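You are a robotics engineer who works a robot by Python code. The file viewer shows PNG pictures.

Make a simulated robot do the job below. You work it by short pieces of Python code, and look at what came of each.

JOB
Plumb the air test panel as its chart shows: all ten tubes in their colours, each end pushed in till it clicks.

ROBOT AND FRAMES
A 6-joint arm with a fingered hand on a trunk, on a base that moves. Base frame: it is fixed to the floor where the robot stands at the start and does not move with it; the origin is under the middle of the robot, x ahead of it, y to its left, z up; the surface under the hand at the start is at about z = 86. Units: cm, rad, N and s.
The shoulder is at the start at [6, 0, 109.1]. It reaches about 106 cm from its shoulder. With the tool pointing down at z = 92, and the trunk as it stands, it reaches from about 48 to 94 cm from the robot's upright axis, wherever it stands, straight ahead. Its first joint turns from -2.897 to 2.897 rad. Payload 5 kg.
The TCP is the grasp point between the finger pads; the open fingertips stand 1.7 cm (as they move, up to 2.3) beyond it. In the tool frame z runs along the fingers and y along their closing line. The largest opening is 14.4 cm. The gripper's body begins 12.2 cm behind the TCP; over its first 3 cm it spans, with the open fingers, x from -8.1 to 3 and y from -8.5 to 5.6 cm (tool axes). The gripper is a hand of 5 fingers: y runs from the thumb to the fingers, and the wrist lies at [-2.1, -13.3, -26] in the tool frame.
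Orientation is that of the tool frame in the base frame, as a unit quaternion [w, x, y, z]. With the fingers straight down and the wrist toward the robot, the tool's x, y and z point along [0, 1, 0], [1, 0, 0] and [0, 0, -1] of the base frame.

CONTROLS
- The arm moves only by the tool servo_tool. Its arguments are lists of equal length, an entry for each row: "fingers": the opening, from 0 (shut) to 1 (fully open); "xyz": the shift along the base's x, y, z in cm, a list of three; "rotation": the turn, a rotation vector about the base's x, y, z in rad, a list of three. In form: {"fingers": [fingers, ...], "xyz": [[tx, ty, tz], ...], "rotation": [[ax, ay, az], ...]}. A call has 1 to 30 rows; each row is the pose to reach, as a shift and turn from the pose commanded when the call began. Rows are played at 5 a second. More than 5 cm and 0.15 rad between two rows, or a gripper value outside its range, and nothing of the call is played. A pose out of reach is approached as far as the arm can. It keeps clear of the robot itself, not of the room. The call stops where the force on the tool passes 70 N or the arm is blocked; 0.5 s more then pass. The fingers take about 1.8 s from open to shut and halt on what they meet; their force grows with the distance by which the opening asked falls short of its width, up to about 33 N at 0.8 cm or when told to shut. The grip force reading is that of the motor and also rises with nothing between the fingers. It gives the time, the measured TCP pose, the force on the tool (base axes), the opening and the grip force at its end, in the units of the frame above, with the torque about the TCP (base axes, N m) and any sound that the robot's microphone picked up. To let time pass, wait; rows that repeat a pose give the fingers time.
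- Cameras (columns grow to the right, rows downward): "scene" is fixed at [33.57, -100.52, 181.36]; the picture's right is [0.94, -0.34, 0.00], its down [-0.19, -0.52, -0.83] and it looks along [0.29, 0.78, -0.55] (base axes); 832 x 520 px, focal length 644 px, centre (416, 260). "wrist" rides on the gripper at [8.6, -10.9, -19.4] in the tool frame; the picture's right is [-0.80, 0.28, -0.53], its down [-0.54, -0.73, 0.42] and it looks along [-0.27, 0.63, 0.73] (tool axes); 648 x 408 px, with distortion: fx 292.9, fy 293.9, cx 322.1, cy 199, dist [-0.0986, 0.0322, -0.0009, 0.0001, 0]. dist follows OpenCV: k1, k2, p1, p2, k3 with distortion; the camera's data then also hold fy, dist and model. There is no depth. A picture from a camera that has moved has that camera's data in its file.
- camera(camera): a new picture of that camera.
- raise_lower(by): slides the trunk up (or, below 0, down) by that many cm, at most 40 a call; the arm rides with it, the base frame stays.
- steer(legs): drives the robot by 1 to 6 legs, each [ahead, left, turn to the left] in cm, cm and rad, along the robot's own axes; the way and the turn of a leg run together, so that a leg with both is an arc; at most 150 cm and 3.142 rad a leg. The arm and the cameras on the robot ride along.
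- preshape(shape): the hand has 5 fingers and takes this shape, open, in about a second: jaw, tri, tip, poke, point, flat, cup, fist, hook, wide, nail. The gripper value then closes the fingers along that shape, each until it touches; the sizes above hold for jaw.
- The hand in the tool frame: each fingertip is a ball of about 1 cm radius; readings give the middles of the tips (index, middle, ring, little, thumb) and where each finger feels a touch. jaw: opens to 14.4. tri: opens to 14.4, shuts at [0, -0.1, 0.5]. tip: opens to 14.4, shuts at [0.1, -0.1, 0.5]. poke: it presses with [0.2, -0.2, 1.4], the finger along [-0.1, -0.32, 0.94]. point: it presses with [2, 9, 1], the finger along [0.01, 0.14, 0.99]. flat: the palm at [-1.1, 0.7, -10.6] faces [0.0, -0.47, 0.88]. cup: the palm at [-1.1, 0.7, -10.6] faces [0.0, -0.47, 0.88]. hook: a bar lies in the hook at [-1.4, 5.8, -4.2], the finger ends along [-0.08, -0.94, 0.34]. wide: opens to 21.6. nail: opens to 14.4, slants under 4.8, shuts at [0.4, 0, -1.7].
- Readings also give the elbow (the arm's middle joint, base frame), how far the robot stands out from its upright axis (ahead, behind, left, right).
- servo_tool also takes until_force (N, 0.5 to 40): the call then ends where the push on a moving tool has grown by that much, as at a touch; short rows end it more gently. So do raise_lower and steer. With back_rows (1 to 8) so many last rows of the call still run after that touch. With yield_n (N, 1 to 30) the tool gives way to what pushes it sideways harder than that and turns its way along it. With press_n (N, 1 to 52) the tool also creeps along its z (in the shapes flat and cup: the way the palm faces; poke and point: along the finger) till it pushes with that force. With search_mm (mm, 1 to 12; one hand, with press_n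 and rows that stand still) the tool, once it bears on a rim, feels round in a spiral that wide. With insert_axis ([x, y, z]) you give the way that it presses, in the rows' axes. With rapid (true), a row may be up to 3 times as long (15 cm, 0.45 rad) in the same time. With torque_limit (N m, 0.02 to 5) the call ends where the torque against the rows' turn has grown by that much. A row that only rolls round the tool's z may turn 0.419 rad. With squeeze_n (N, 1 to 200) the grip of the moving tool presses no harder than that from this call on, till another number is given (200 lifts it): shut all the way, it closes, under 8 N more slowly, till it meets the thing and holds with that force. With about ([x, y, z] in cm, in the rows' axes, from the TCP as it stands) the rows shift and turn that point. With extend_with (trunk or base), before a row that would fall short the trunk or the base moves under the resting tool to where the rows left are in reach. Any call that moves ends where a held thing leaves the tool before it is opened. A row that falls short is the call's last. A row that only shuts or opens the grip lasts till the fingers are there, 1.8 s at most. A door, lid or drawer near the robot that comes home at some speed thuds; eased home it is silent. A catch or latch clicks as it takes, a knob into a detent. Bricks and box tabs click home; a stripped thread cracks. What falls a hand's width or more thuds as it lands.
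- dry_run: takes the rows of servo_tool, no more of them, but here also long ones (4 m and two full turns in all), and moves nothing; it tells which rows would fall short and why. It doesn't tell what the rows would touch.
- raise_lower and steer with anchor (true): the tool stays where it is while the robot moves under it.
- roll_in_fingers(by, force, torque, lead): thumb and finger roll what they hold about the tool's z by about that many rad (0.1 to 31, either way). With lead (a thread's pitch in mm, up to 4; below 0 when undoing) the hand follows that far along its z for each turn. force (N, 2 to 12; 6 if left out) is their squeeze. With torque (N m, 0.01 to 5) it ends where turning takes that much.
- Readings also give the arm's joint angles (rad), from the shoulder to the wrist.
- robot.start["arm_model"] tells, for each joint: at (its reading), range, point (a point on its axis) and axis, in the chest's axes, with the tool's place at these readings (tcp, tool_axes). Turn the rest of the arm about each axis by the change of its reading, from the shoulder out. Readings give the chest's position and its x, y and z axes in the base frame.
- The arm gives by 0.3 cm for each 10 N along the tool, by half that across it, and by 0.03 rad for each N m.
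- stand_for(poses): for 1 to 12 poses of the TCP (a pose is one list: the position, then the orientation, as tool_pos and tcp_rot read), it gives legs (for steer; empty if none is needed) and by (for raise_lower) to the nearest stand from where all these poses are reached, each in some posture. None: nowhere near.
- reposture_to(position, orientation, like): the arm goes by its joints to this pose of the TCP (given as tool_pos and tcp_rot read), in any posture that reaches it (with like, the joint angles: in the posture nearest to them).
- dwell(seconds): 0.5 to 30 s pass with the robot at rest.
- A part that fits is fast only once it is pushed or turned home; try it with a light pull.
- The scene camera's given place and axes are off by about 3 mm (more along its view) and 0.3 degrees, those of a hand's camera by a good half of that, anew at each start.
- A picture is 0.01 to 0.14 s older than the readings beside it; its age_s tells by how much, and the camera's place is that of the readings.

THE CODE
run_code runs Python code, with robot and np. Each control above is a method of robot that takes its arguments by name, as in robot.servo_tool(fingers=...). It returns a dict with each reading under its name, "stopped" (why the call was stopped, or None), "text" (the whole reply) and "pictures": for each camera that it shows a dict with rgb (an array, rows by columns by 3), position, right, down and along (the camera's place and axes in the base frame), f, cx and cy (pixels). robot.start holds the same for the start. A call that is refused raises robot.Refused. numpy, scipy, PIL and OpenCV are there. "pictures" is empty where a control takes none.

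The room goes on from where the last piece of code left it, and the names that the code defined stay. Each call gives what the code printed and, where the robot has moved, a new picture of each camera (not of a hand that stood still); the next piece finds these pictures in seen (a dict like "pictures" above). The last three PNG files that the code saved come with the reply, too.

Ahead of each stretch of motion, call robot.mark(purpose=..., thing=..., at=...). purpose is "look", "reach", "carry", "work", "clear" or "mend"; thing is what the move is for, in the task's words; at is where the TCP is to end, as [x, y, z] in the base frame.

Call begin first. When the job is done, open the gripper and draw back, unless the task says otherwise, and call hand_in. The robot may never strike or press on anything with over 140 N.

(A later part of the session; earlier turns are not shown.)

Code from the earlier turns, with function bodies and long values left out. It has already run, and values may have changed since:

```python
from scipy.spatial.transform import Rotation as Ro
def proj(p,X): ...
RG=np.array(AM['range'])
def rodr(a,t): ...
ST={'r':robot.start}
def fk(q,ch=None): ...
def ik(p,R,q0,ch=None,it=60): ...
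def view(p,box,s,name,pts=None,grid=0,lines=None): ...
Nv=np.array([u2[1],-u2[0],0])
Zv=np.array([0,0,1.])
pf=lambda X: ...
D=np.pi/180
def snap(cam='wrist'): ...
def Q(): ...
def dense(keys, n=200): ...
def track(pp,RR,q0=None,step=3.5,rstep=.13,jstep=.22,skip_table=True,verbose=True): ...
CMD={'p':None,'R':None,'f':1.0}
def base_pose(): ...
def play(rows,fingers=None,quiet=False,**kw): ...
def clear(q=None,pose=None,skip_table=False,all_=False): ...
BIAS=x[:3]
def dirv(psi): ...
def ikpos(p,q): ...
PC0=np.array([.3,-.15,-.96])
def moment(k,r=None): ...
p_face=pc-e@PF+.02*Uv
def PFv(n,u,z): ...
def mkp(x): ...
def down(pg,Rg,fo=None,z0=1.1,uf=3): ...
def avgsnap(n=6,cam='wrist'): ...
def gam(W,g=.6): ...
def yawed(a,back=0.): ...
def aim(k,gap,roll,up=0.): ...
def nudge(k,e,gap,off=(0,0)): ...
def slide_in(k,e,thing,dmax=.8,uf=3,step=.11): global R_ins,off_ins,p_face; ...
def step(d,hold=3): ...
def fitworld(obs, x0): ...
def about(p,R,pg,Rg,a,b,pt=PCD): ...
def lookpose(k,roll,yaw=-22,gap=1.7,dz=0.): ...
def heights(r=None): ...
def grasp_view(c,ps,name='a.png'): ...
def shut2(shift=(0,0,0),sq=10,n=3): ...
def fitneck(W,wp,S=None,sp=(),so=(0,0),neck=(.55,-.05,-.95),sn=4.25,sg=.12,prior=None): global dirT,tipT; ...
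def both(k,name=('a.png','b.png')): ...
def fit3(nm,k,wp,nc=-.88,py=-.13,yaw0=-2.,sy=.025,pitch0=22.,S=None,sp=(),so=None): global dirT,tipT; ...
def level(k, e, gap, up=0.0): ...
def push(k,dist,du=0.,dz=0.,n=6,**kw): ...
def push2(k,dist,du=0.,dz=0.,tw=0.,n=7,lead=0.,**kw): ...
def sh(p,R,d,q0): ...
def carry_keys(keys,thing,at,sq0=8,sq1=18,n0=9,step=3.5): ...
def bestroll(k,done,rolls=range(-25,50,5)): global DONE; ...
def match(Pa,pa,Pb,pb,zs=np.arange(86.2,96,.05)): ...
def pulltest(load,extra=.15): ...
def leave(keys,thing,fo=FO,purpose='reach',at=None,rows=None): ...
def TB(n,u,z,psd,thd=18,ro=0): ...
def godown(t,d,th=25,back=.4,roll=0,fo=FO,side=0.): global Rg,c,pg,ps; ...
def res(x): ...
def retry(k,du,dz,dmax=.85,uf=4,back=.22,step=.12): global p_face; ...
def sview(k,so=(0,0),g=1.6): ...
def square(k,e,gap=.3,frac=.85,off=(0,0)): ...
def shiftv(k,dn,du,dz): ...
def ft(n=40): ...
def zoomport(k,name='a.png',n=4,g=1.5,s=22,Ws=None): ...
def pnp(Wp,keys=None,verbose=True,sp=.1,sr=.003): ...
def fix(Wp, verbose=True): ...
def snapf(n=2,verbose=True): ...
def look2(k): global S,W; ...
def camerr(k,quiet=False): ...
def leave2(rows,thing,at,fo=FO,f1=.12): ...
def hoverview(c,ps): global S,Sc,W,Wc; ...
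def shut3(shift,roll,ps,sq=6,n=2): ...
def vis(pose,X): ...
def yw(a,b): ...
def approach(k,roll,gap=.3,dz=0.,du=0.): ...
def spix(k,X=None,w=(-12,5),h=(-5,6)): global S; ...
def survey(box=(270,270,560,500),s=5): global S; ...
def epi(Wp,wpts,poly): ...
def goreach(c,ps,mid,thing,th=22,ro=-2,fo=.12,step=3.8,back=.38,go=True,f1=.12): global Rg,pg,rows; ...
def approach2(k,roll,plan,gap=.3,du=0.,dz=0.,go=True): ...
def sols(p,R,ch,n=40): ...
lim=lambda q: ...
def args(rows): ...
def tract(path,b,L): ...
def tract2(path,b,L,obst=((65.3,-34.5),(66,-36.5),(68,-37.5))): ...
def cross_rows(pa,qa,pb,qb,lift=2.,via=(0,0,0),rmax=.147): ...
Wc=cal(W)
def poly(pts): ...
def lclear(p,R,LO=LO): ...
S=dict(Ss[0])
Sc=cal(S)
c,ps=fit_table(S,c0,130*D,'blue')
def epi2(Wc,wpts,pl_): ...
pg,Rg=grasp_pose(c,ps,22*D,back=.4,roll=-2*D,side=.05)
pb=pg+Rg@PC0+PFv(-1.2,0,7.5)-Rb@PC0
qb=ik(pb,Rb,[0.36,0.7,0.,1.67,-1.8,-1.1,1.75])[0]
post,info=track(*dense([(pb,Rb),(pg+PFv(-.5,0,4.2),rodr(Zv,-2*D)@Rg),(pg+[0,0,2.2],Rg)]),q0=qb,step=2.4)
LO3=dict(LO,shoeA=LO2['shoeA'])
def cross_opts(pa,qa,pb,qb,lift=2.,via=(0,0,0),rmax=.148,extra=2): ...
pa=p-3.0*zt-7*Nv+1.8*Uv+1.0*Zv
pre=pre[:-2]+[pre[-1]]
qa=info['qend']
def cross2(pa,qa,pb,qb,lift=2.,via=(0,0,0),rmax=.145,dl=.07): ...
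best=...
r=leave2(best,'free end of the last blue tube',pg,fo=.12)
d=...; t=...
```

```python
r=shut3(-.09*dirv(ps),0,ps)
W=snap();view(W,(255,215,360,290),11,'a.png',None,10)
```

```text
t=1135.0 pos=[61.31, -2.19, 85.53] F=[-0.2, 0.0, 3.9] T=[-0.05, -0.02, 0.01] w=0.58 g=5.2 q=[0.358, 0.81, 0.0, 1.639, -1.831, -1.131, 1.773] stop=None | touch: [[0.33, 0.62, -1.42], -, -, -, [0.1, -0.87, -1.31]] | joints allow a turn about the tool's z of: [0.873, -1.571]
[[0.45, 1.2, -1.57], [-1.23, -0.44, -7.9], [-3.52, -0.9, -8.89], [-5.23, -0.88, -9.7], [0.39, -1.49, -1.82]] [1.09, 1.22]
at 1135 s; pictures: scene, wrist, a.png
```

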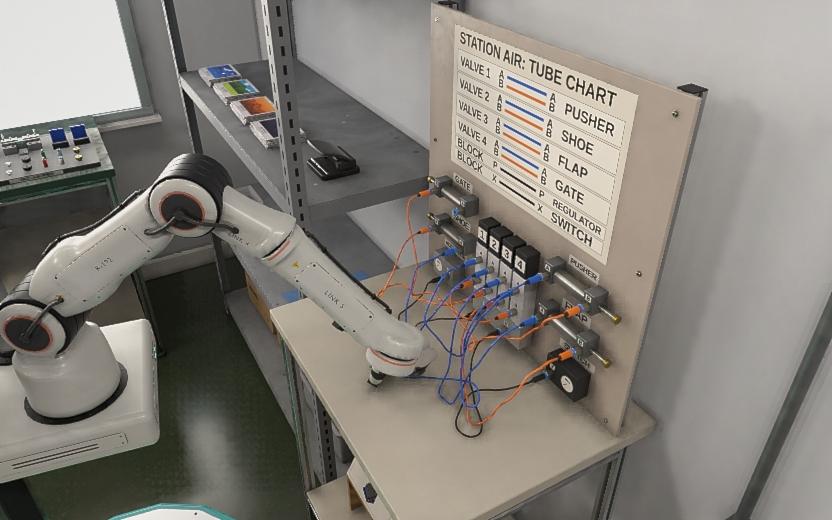

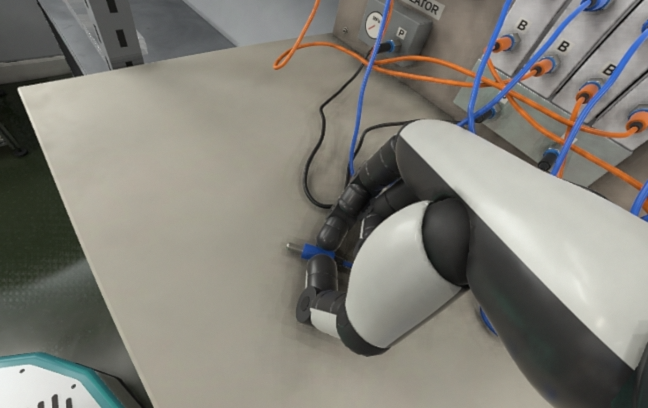

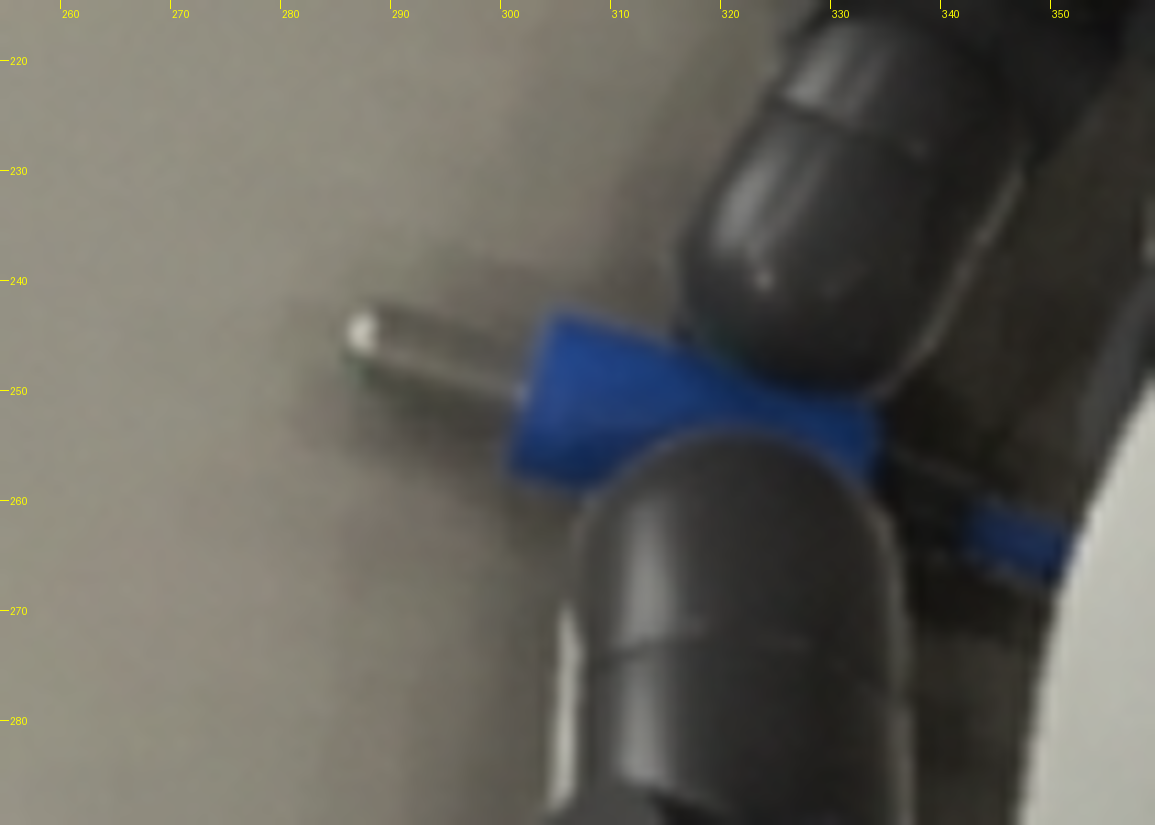

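```python
k='gateA';tipT=np.array([3.05,-.13,.05]);dirT=np.array([np.cos(21*D),0,np.sin(21*D)])
LO4={'gateB':poly([(82,10,112.5),(79,9.3,111.5),(77,8,108),(76,7,103)]),'shoeA':poly([(82,-1,102.5),(76,-1.5,101),(72.7,-2.5,96.9)])}
for roll in (0,6,12):
    print('roll',roll)
    for nm,(p,R) in (('look',lookpose(k,roll,gap=2)),('look-15',lookpose(k,roll,yaw=-15,gap=2)),('aim',aim(k,.3,roll)),('full',aim(k,-2.2,roll))):
        q,e=ik(p,R,[0.2,.8,0,.9,-.7,1.2,1.5]);print('  ',nm,q.round(2),'%.4f'%e,round(lim(q),2),clear(q,skip_table=True,all_=True)[:3],lclear(p,R,LO4))
print(RG, ST['r'].get('chest'))
```

```text
roll 0
   look [-0.41  0.94  0.    0.7  -1.39  2.02  1.65] 0.0000 0.66 [(3.5, 'panel:cam'), (3.7, 'gateB:thb2'), (4.1, 'gateA:thb')] [('gateB', 'thb2', 3.7), ('shoeA', 'idx', 9.6)]
   look-15 [-0.4   0.82  0.    0.89 -1.3   1.81  1.71] 0.0000 0.86 [(4.1, 'gateB:thb2'), (4.9, 'panel:cam'), (5.3, 'parts:thb2')] [('gateB', 'thb2', 3.9), ('shoeA', 'idx', 9.6)]
   aim [-0.36  0.71  0.    1.08 -1.18  1.47  1.68] 0.0000 1.05 [(4.5, 'gateA:idx2'), (4.5, 'parts:idx'), (4.8, 'gateB:thb2')] [('gateB', 'thb2', 4.7), ('shoeA', 'idx', 9.5)]
   full [-0.36  0.81  0.    0.92 -1.19  1.53  1.61] 0.0000 0.89 [(2.0, 'parts:idx'), (3.0, 'gateA:idx2'), (3.6, 'panel:cam')] [('gateB', 'thb2', 5.1), ('shoeA', 'idx', 9.7)]
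roll 6
   look [-0.38  0.86  0.    0.8  -1.24  1.89  1.74] 0.0000 0.76 [(4.0, 'gateB:thb2'), (4.1, 'gateA:thb'), (4.3, 'panel:cam')] [('gateB', 'thb2', 4.0), ('shoeA', 'idx', 9.5)]
   look-15 [-0.37  0.77  0.    0.95 -1.17  1.72  1.75] 0.0000 0.92 [(4.4, 'gateB:thb2'), (5.3, 'parts:thb2'), (5.4, 'panel:cam')] [('gateB', 'thb2', 4.2), ('shoeA', 'idx', 9.5)]
   aim [-0.33  0.69  0.    1.09 -1.05  1.43  1.66] 0.0001 1.05 [(4.5, 'gateA:idx2'), (4.5, 'parts:idx'), (5.1, 'gateB:thb2')] [('gateB', 'thb2', 5.1), ('shoeA', 'idx', 9.3)]
   full [-0.32  0.79  0.    0.93 -1.06  1.49  1.59] 0.0001 0.89 [(2.0, 'parts:idx'), (3.0, 'gateA:idx2'), (3.6, 'panel:cam')] [('gateB', 'thb2', 5.3), ('shoeA', 'idx', 9.5)]
roll 12
   look [-0.35  0.8   0.    0.88 -1.1   1.77  1.81] 0.0000 0.85 [(4.1, 'gateA:thb'), (4.3, 'gateB:thb2'), (4.7, 'parts:thb2')] [('gateB', 'thb2', 4.4), ('shoeA', 'idx', 9.3)]
   look-15 [-0.34  0.73  0.    1.   -1.04  1.62  1.78] 0.0000 0.97 [(4.8, 'gateB:thb2'), (5.4, 'parts:thb2'), (5.7, 'gateA:thb2')] [('gateB', 'thb2', 4.6), ('shoeA', 'idx', 9.3)]
   aim [-0.29  0.67  0.    1.09 -0.92  1.39  1.62] 0.0000 1.06 [(4.5, 'gateA:idx2'), (4.5, 'parts:idx'), (5.5, 'gateB:thb2')] [('gateB', 'thb2', 5.4), ('shoeA', 'idx', 9.1)]
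   full [-0.29  0.77  0.    0.93 -0.94  1.45  1.56] 0.0000 0.9 [(2.0, 'parts:idx'), (3.0, 'gateA:idx2'), (3.6, 'panel:cam')] [('gateB', 'thb2', 5.7), ('shoeA', 'idx', 9.3)]
[[-2.86  2.86]
 [-1.47  2.06]
 [ 0.    0.  ]
 [ 0.03  2.57]
 [-2.86  2.86]
 [-2.86  2.86]
 [-3.    3.  ]] None
at 1135 s; pictures: none, as the robot has not moved
```

```python
roll=10
CMD['p']=None;CMD['R']=None
p,R=base_pose()
pre=[(p+np.array([0,0,z])+PFv(n_,0,0),R) for z,n_ in ((.5,0),(1.2,0),(2.8,-.3))]
pa=p+PFv(-.9,0,5.0);Ra=rodr(Zv,-4*D)@R;pre.append((pa,Ra))
q=Q()
for a,b in pre: q=ik(a,b,q)[0]
qa=q
pl,Rl=lookpose(k,roll,gap=2,dz=0)
Rb=rodr(Zv,20*D)@Rl
pb=PFv(71,-2,113.5)-Rb@PC0-BIAS
qb,e=ik(pb,Rb,[-.3,.4,0,1.5,-.9,1.2,1.7]);print(qb.round(2),e)
post,info=track(*dense([(pb,Rb),(pl+PFv(-3.4,.2,.7),rodr(Zv,6*D)@Rl),(pl,Rl)]),q0=qb,step=2.6)
best=None
for dl in (.074,.07,.066,.062,.058):
    mid,n2=cross2(pa,qa,pb,qb,lift=4.5,via=PFv(-3.5,-1,0),dl=dl)
    if n2>1: continue
    rr=pre+mid+post+[post[-1]]
    t=robot.dry_run(**args(rr[:30]))['text'];print(dl,len(rr),t[:90])
    if t.startswith('every'): best=rr;break
for a,b in rr: print(pf(a+b@PC0+BIAS).round(1),round(np.degrees(np.arctan2((b@dirT)[1],(b@dirT)[0]))),round(np.degrees(np.arcsin((b@dirT)[2]))),min(lclear(a,b,dict(LO3,**LO4)),key=lambda x:x[2]))
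```

```text
[-0.32  0.35  0.    1.56 -0.97  1.28  1.8 ] 5.2805949337119e-05
{'ok': True, 'n': 6, 'lim': 0.82, 'minj6': 1.28, 'clear': (4.1, 'gateA:thb'), 'qend': array([-0.36,  0.82,  0.  ,  0.86, -1.15,  1.81,  1.79])}
rows 9 1 10 lim 0.28 (7.9, 'table:thb2')
0.074 31 every row is in reach
fingertips at the last pose, as now bent (base frame): [[78.8, 11.9,
[ 60.2 -12.3  87.1] 132 1 ('pushA', 'kn4', 0.1)
[ 60.2 -12.3  87.8] 132 1 ('pushA', 'kn4', -0.2)
[ 59.9 -12.3  89.4] 132 1 ('pushA', 'kn4', 0.2)
[ 59.3 -12.3  91.6] 128 1 ('pushA', 'kn2', 2.1)
[ 59.2 -12.   93.5] 120 1 ('pushA', 'pip', 3.2)
[ 59.1 -11.6  95.3] 113 0 ('pushA', 'pip', 3.9)
[ 59.2 -11.2  97.1] 106 -1 ('pushA', 'pip', 5.2)
[ 59.3 -10.8  98.7] 99 -2 ('pushA', 'pip', 6.6)
[ 59.4 -10.4 100.3] 93 -3 ('pushA', 'idx2', 7.8)
[ 59.7  -9.9 101.8] 87 -4 ('pushA', 'idx2', 8.9)
[ 60.   -9.5 103.2] 82 -4 ('pushA', 'idx2', 10.0)
[ 60.4  -9.  104.5] 77 -4 ('pushA', 'idx', 10.9)
[ 60.8  -8.5 105.7] 72 -3 ('pushA', 'idx', 11.7)
[ 61.3  -8.  106.7] 67 -5 ('pushA', 'idx', 12.4)
[ 62.   -7.5 107.8] 62 -4 ('pushA', 'idx', 13.2)
[ 62.7  -6.9 108.8] 57 -3 ('pushA', 'idx', 13.9)
[ 63.4  -6.3 109.8] 51 -2 ('pushA', 'idx', 14.5)
[ 64.3  -5.8 110.6] 46 -1 ('shoeA', 'idx', 15.0)
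[ 65.2  -5.2 111.3] 40 0 ('shoeA', 'idx', 14.7)
[ 66.2  -4.6 111.9] 34 1 ('shoeA', 'idx', 14.4)
[ 67.3  -3.9 112.5] 28 1 ('shoeA', 'idx', 14.1)
[ 68.5  -3.3 112.9] 21 1 ('gateB', 'thb2', 12.8)
[ 69.7  -2.7 113.3] 14 1 ('gateB', 'thb2', 11.5)
[ 71.   -2.  113.5] 7 0 ('gateB', 'thb2', 10.2)
[ 71.9  -1.4 113.5] 5 0 ('gateB', 'thb2', 9.2)
[ 73.9  -0.3 113.4] 0 0 ('gateB', 'thb2', 7.1)
[ 76.    0.2 113.2] -4 0 ('gateB', 'thb2', 5.3)
[ 78.2   0.3 113. ] -9 0 ('gateB', 'thb2', 4.4)
[ 79.7   0.2 112.6] -11 0 ('gateB', 'thb2', 4.2)
[ 80.4   0.1 112.5] -13 0 ('gateB', 'thb2', 4.3)
[ 80.4   0.1 112.5] -13 0 ('gateB', 'thb2', 4.3)
at 1135 s; pictures: scene, wrist
```

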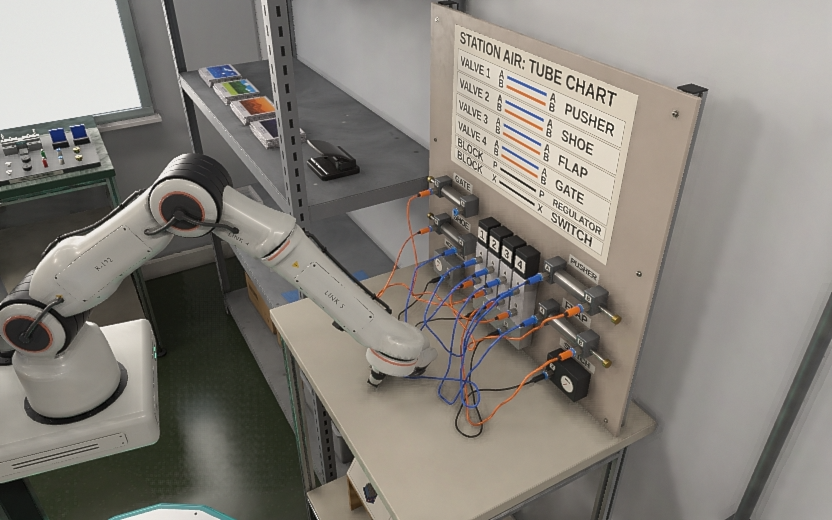

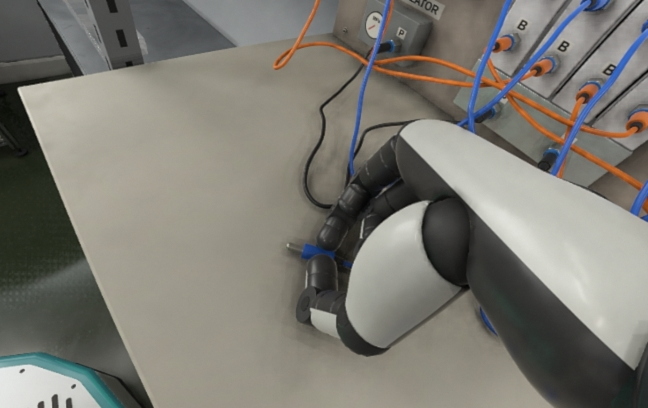

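```python
robot.mark(purpose='carry',thing='blue tube end to GATE A',at=pl.tolist())
r=play(best[:30],0.0,squeeze_n=18)
print(Q())
if not r['stopped']:
    try: look2(k)
    except Exception as ex: print(ex)
    spix(k)
```

```text
t=1142.1 pos=[79.23, 13.23, 111.23] F=[-0.7, -0.9, -0.4] T=[0.02, -0.03, -0.03] w=0.24 g=7.7 q=[-0.36, 0.813, 0.0, 0.866, -1.136, 1.801, 1.787] stop=None | touch: [[0.1, 0.39, -1.08], -, -, -, [0.24, -0.61, -0.97]] | joints allow a turn about the tool's z of: [0.349, -1.745]
[-0.36  0.81  0.    0.87 -1.14  1.8   1.79]
pose-cmd: cam [-0.05 -0.06 -0.15] reading [ 0.06 -0.04 -0.18] fixed [ 0.01 -0.05 -0.16]
[[0.45, 1.04, -1.66], [-1.15, -0.32, -8.33], [-3.57, -0.59, -9.32], [-5.29, -0.69, -10.01], [0.2, -1.42, -1.78]] so [ 0.33 -0.02]
model tip [446.99 214.63] front [441.12 215.02]
    [435 436 437 438 439 440 441 442 443 444 445 446 447 448 449 450 451]
210 [139 133  84 133 132 131 130 129 127 125 124 125 121 121 122 120 117]
211 [139 135 101 132 132 131 129 130 127 119 117 119 118 111 111 112 117]
212 [139 134 105 131 129 128 127 131 132 121 100 111 120 107 108 109 110]
213 [138 134 103 120 117 113 108  94  70  64  55  66 105 105 108 110 109]
214 [139 136 112  76  64  62  60  82  90  88  95  84  64  90 102 105 107]
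215 [140 139  91  50  62  61  77 160 198 195 204 145  77  60  78  97 103]
216 [141 125  57  47  67  59  67 132 126 119 124 118  78  63  58  68 102]
217 [128  76  54  62  57  46  53  91  90  81  82  89  69  63  53  42  84]
218 [64 57 61 56 69 53 59 76 75 73 64 58 46 40 40 36 75]
219 [51 54 53 59 86 64 59 54 46 43 41 41 39 39 40 32 65]
220 [49 49 46 57 86 47 43 39 37 37 37 43 39 39 36 34 55]
at 1142 s; pictures: scene, wrist, a.png, b.png, c.png
```

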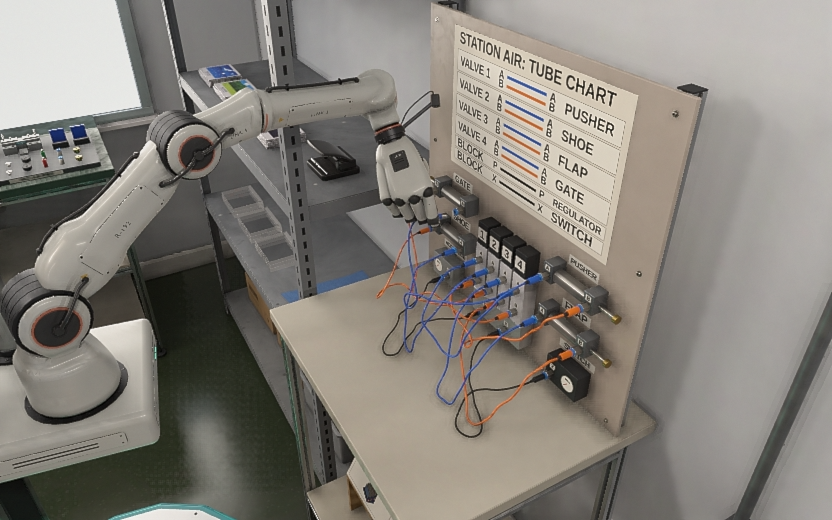

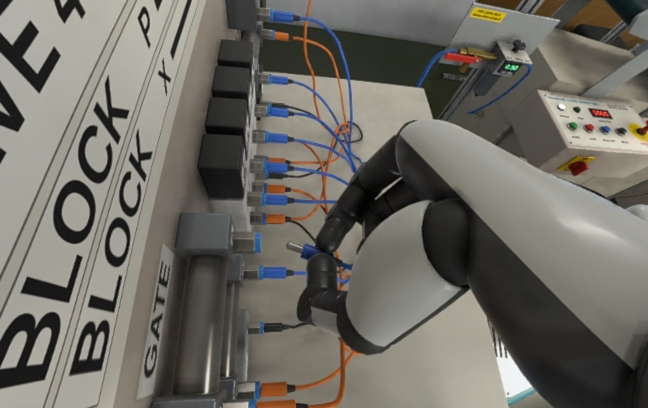

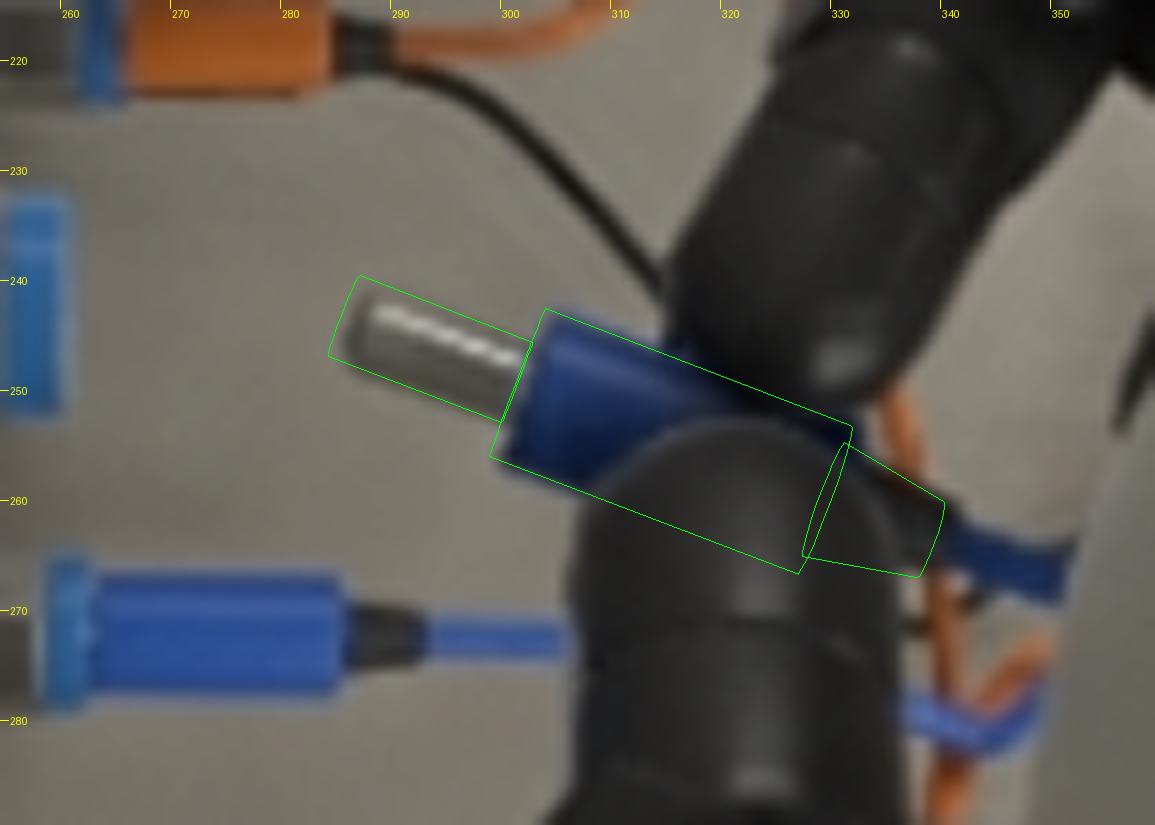

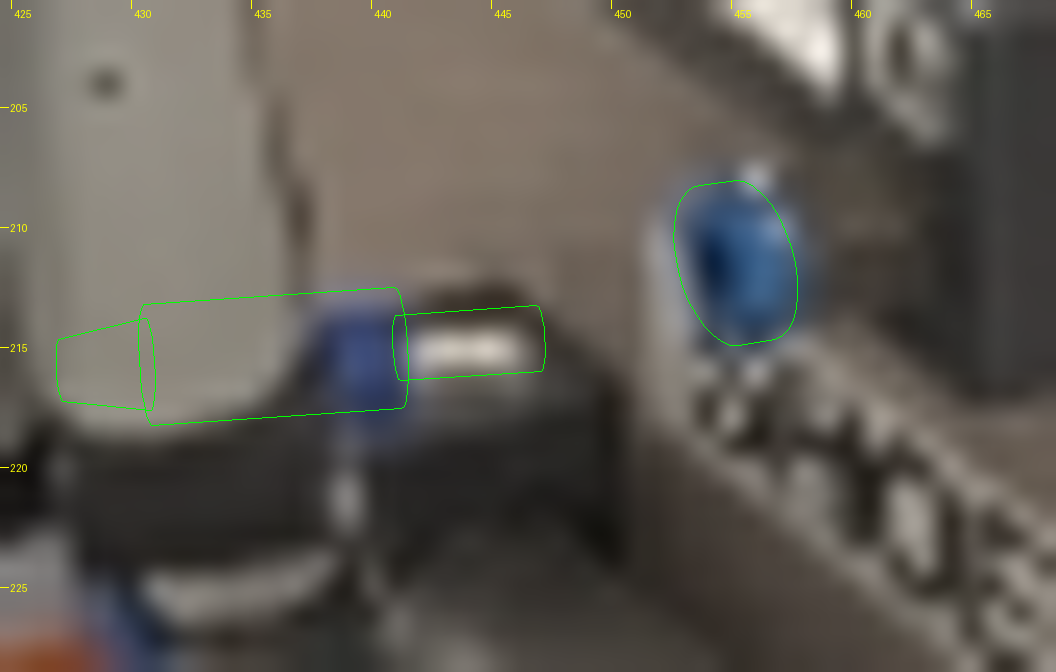

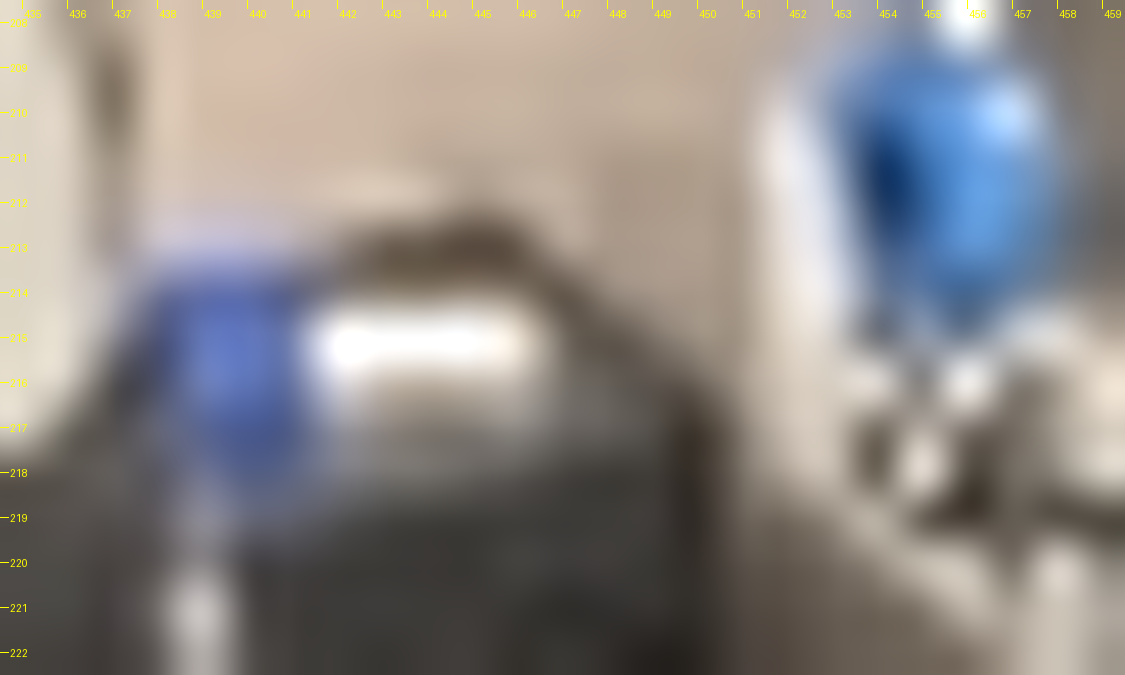

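```python
fit3('a',k,[(0,(286.6,244.2)),(1.3,(302.0,250.0)),(4.4,(340.0,264.1))],sy=.08,S=S,sp=[(0,(446.9,215.35)),(1.3,(441.2,215.8))],py=-.13,nc=-.9,pitch0=21,yaw0=0,so=(0.15,0.1))
```

```text
tip [ 2.93 -0.09  0.18] pitch,yaw [22.77  0.46] pinch [ 0.28 -0.12 -0.93] res [-0.2 -0.1  0.4  0.2 -0.6 -0.1 -0.2  0.3 -0.7 -0.5  0.2  0.3 -0.4  0.1  0.1]
model px tip [286.5  244.17] front [302.16 250.07] end [339.75 264.07]
tip rel port (n,u,z) [-2.04 -0.02 -0.35] dir yaw,pitch [-21.82  -2.1 ]
at 1142 s; pictures: b.png, a.png
```

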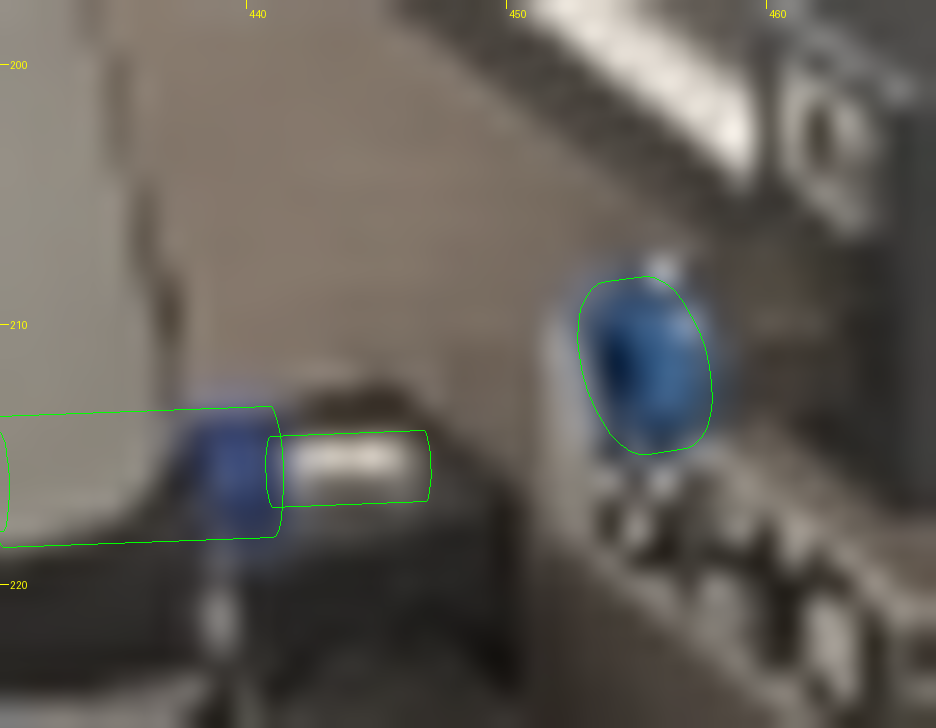

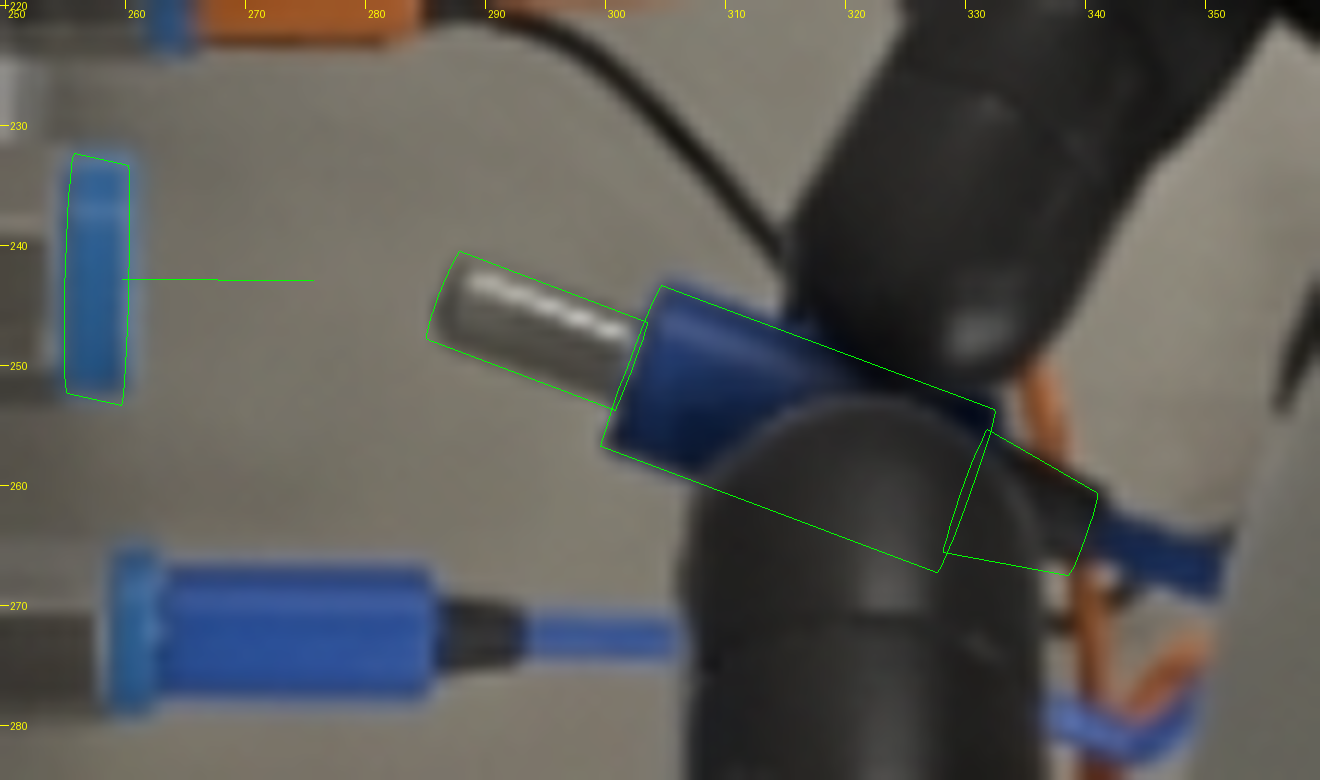

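```python
CMD['p']=None;CMD['R']=None
robot.mark(purpose='carry',thing='blue tube end to GATE A',at=aim(k,.3,roll)[0].tolist())
e,W=approach(k,roll,dz=-.04)
zoomport(k,'c.png',n=2)
```

```text
at full depth [-0.3   0.73  0.    1.02 -0.97  1.38  1.64] [(2.4, 'parts:idx'), (3.2, 'gateA:idx2'), (4.8, 'panel:cam'), (5.2, 'gateB:thb2')]
{'ok': True, 'n': 6, 'lim': 0.83, 'minj6': 1.33, 'clear': (4.2, 'gateB:thb2'), 'qend': array([-0.3 ,  0.65,  0.  ,  1.14, -0.96,  1.34,  1.68])}
t=1143.6 pos=[80.97, 12.48, 111.45] F=[0.9, 0.1, -0.5] T=[0.02, 0.0, 0.02] w=0.18 g=8.8 q=[-0.304, 0.656, 0.0, 1.129, -0.967, 1.351, 1.679] stop=None | touch: [[0.29, 0.51, -1.12], -, -, -, [0.27, -0.6, -0.87]] | joints allow a turn about the tool's z of: [0.524, -1.222]
[[0.47, 1.08, -1.51], [-1.15, -0.32, -8.33], [-3.57, -0.59, -9.32], [-5.34, -0.79, -9.94], [0.36, -1.42, -1.82]]
pose-cmd: cam [ 0.    0.13 -0.01] reading [ 0.09  0.01 -0.01] fixed [-0.   -0.04  0.01]
tip rel port [-0.3  -0.05 -0.04] yaw,pitch [-0.4 -0.3]
px/cm 12.8 image-down per cm u,z [12.6, -4.2]
at 1144 s; pictures: scene, wrist, a.png, c.png
```

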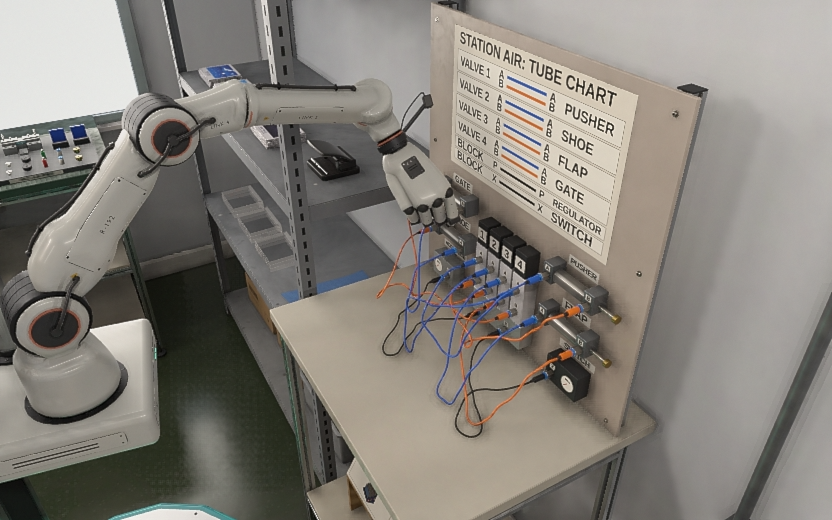

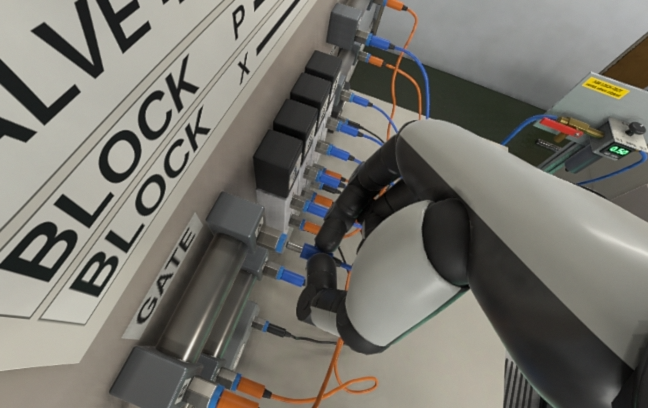

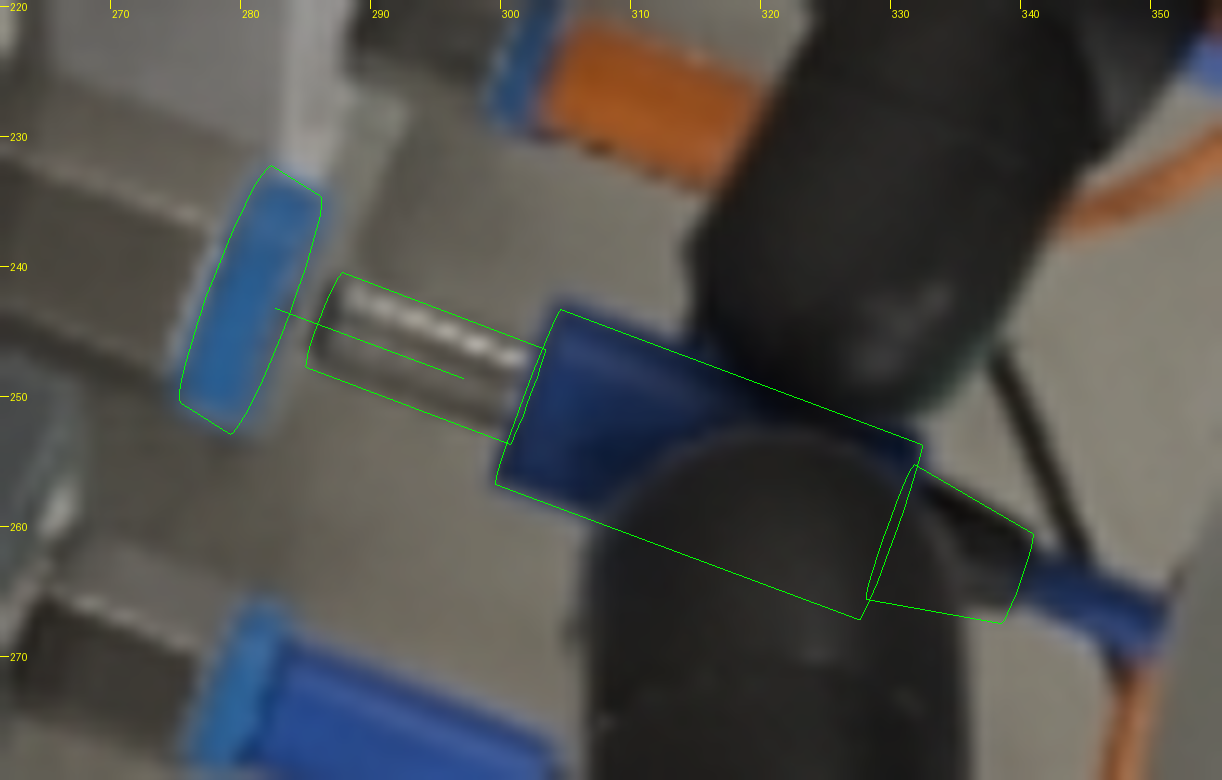

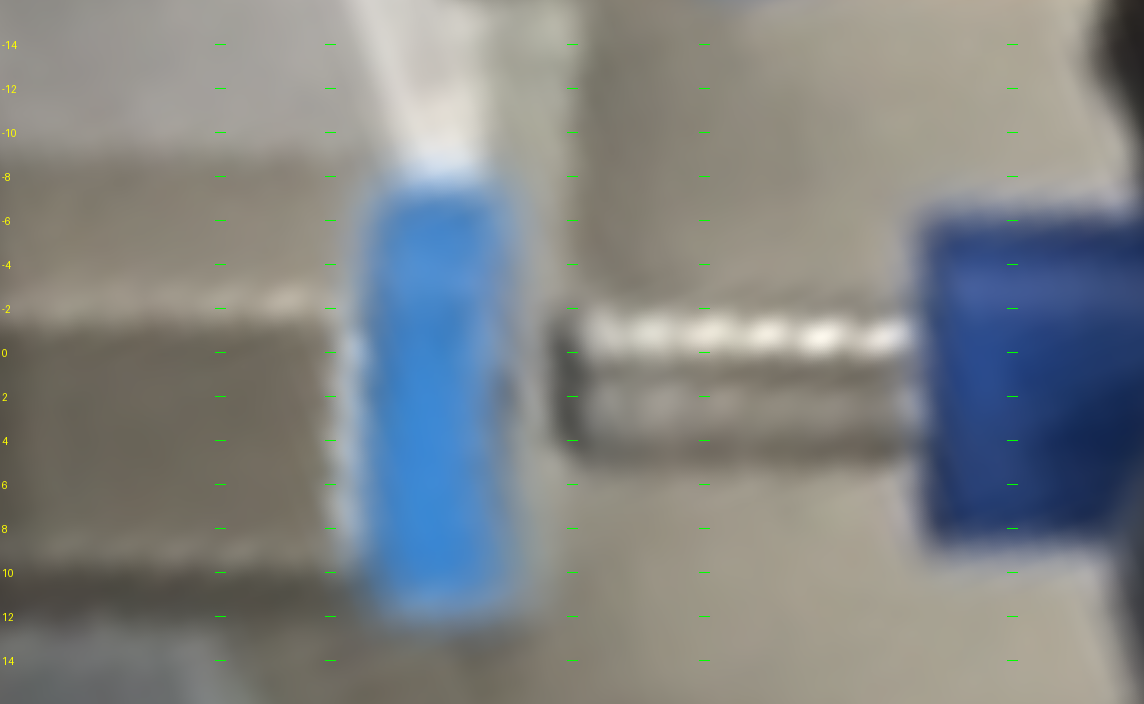

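```python
e2=e.copy();e2[1]=-.07
r,dep=slide_in(k,e2,'blue tube end into GATE A',dmax=.56,uf=3,step=.12)
e,W=camerr(k);zoomport(k,'c.png',n=2);moment(k)
```

```text
depth [ 0.2   0.14 -0.13] F [-0.2  0.2 -0.2] w 0.25 g 11.7 stop stopped in row 7:  of 7 heard None [[0.15, 0.5, -1.05], None, None, None, [0.1, -0.55, -0.89]]
pose-cmd: cam [-0.09 -0.19  0.1 ] reading [0. 0. 0.] fixed [-0.01 -0.15  0.07]
tip rel port [ 0.28  0.05 -0.07] yaw,pitch [-0.4 -0.1]
px/cm 12.9 image-down per cm u,z [12.7, -4.2]
F [-0.16  0.23 -0.2 ] M at hole (n,u,z) [ 0.   -0.01 -0.01]
at 1145 s; pictures: scene, wrist, a.png, c.png
```

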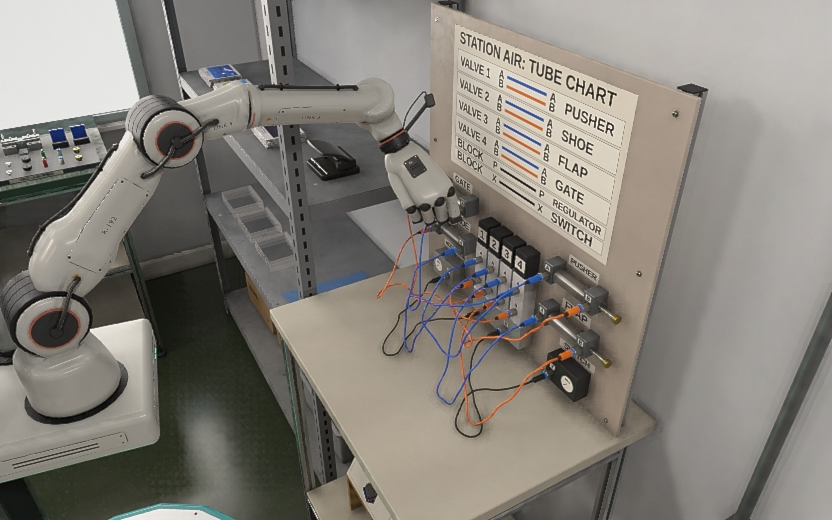

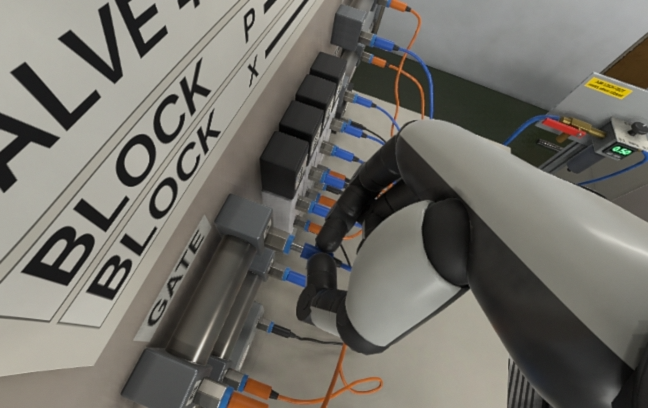

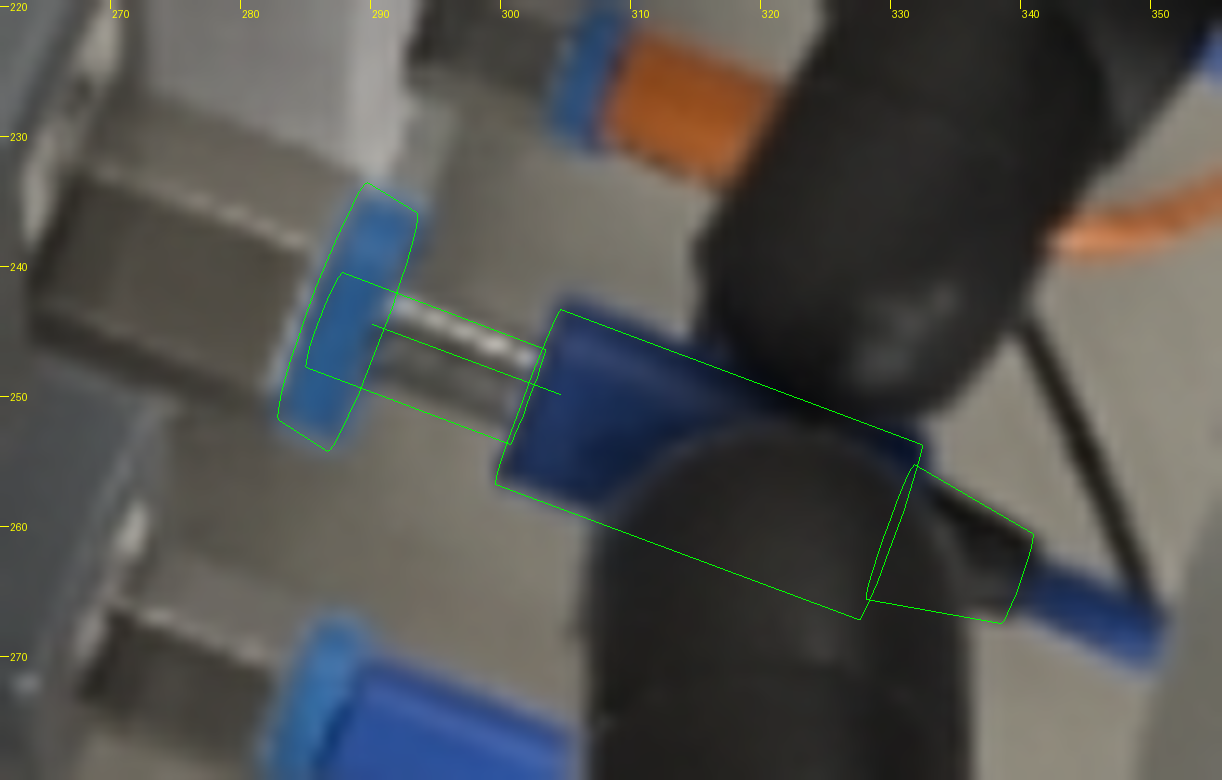

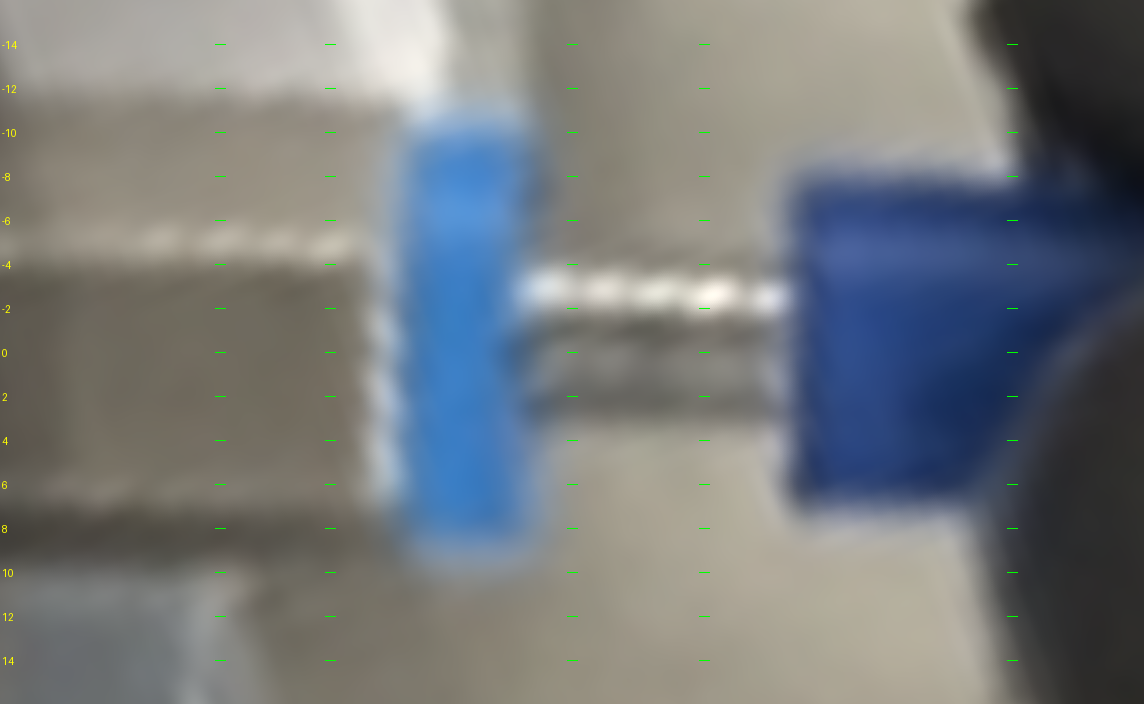

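```python
robot.mark(purpose='work',thing='blue tube end into GATE A',at=(p_face+1.3*Nv).tolist())
r,F=push2(k,1.7,du=.0,dz=.18,tw=-1.5,n=7,squeeze_n=200)
moment(k);e,W=camerr(k);zoomport(k,'c.png',n=2)
```

```text
t=1147.1 pos=[82.58, 12.82, 111.63] F=[-17.5, -1.9, 0.0] T=[0.05, -0.14, -0.06] w=0.14 g=33.5 q=[-0.304, 0.738, 0.0, 0.991, -0.983, 1.431, 1.634] stop=None | touch: [[0.12, 0.52, -0.85], -, -, -, [0.13, -0.47, -0.81]] | joints allow a turn about the tool's z of: [0.349, -1.222] | heard: snap
hand depth [1.35 0.   0.14] F [-17.6   1.    0. ] HEARD snap
F [-17.57   1.01   0.  ] M at hole (n,u,z) [ 0.04  0.   -0.06]
pose-cmd: cam [-0.01 -0.03  0.07] reading [0. 0. 0.] fixed [-0.07  0.    0.04]
tip rel port [1.38 0.01 0.14] yaw,pitch [-1.5 -0.7]
px/cm 12.8 image-down per cm u,z [12.6, -4.1]
at 1147 s; pictures: scene, wrist, a.png, c.png
```

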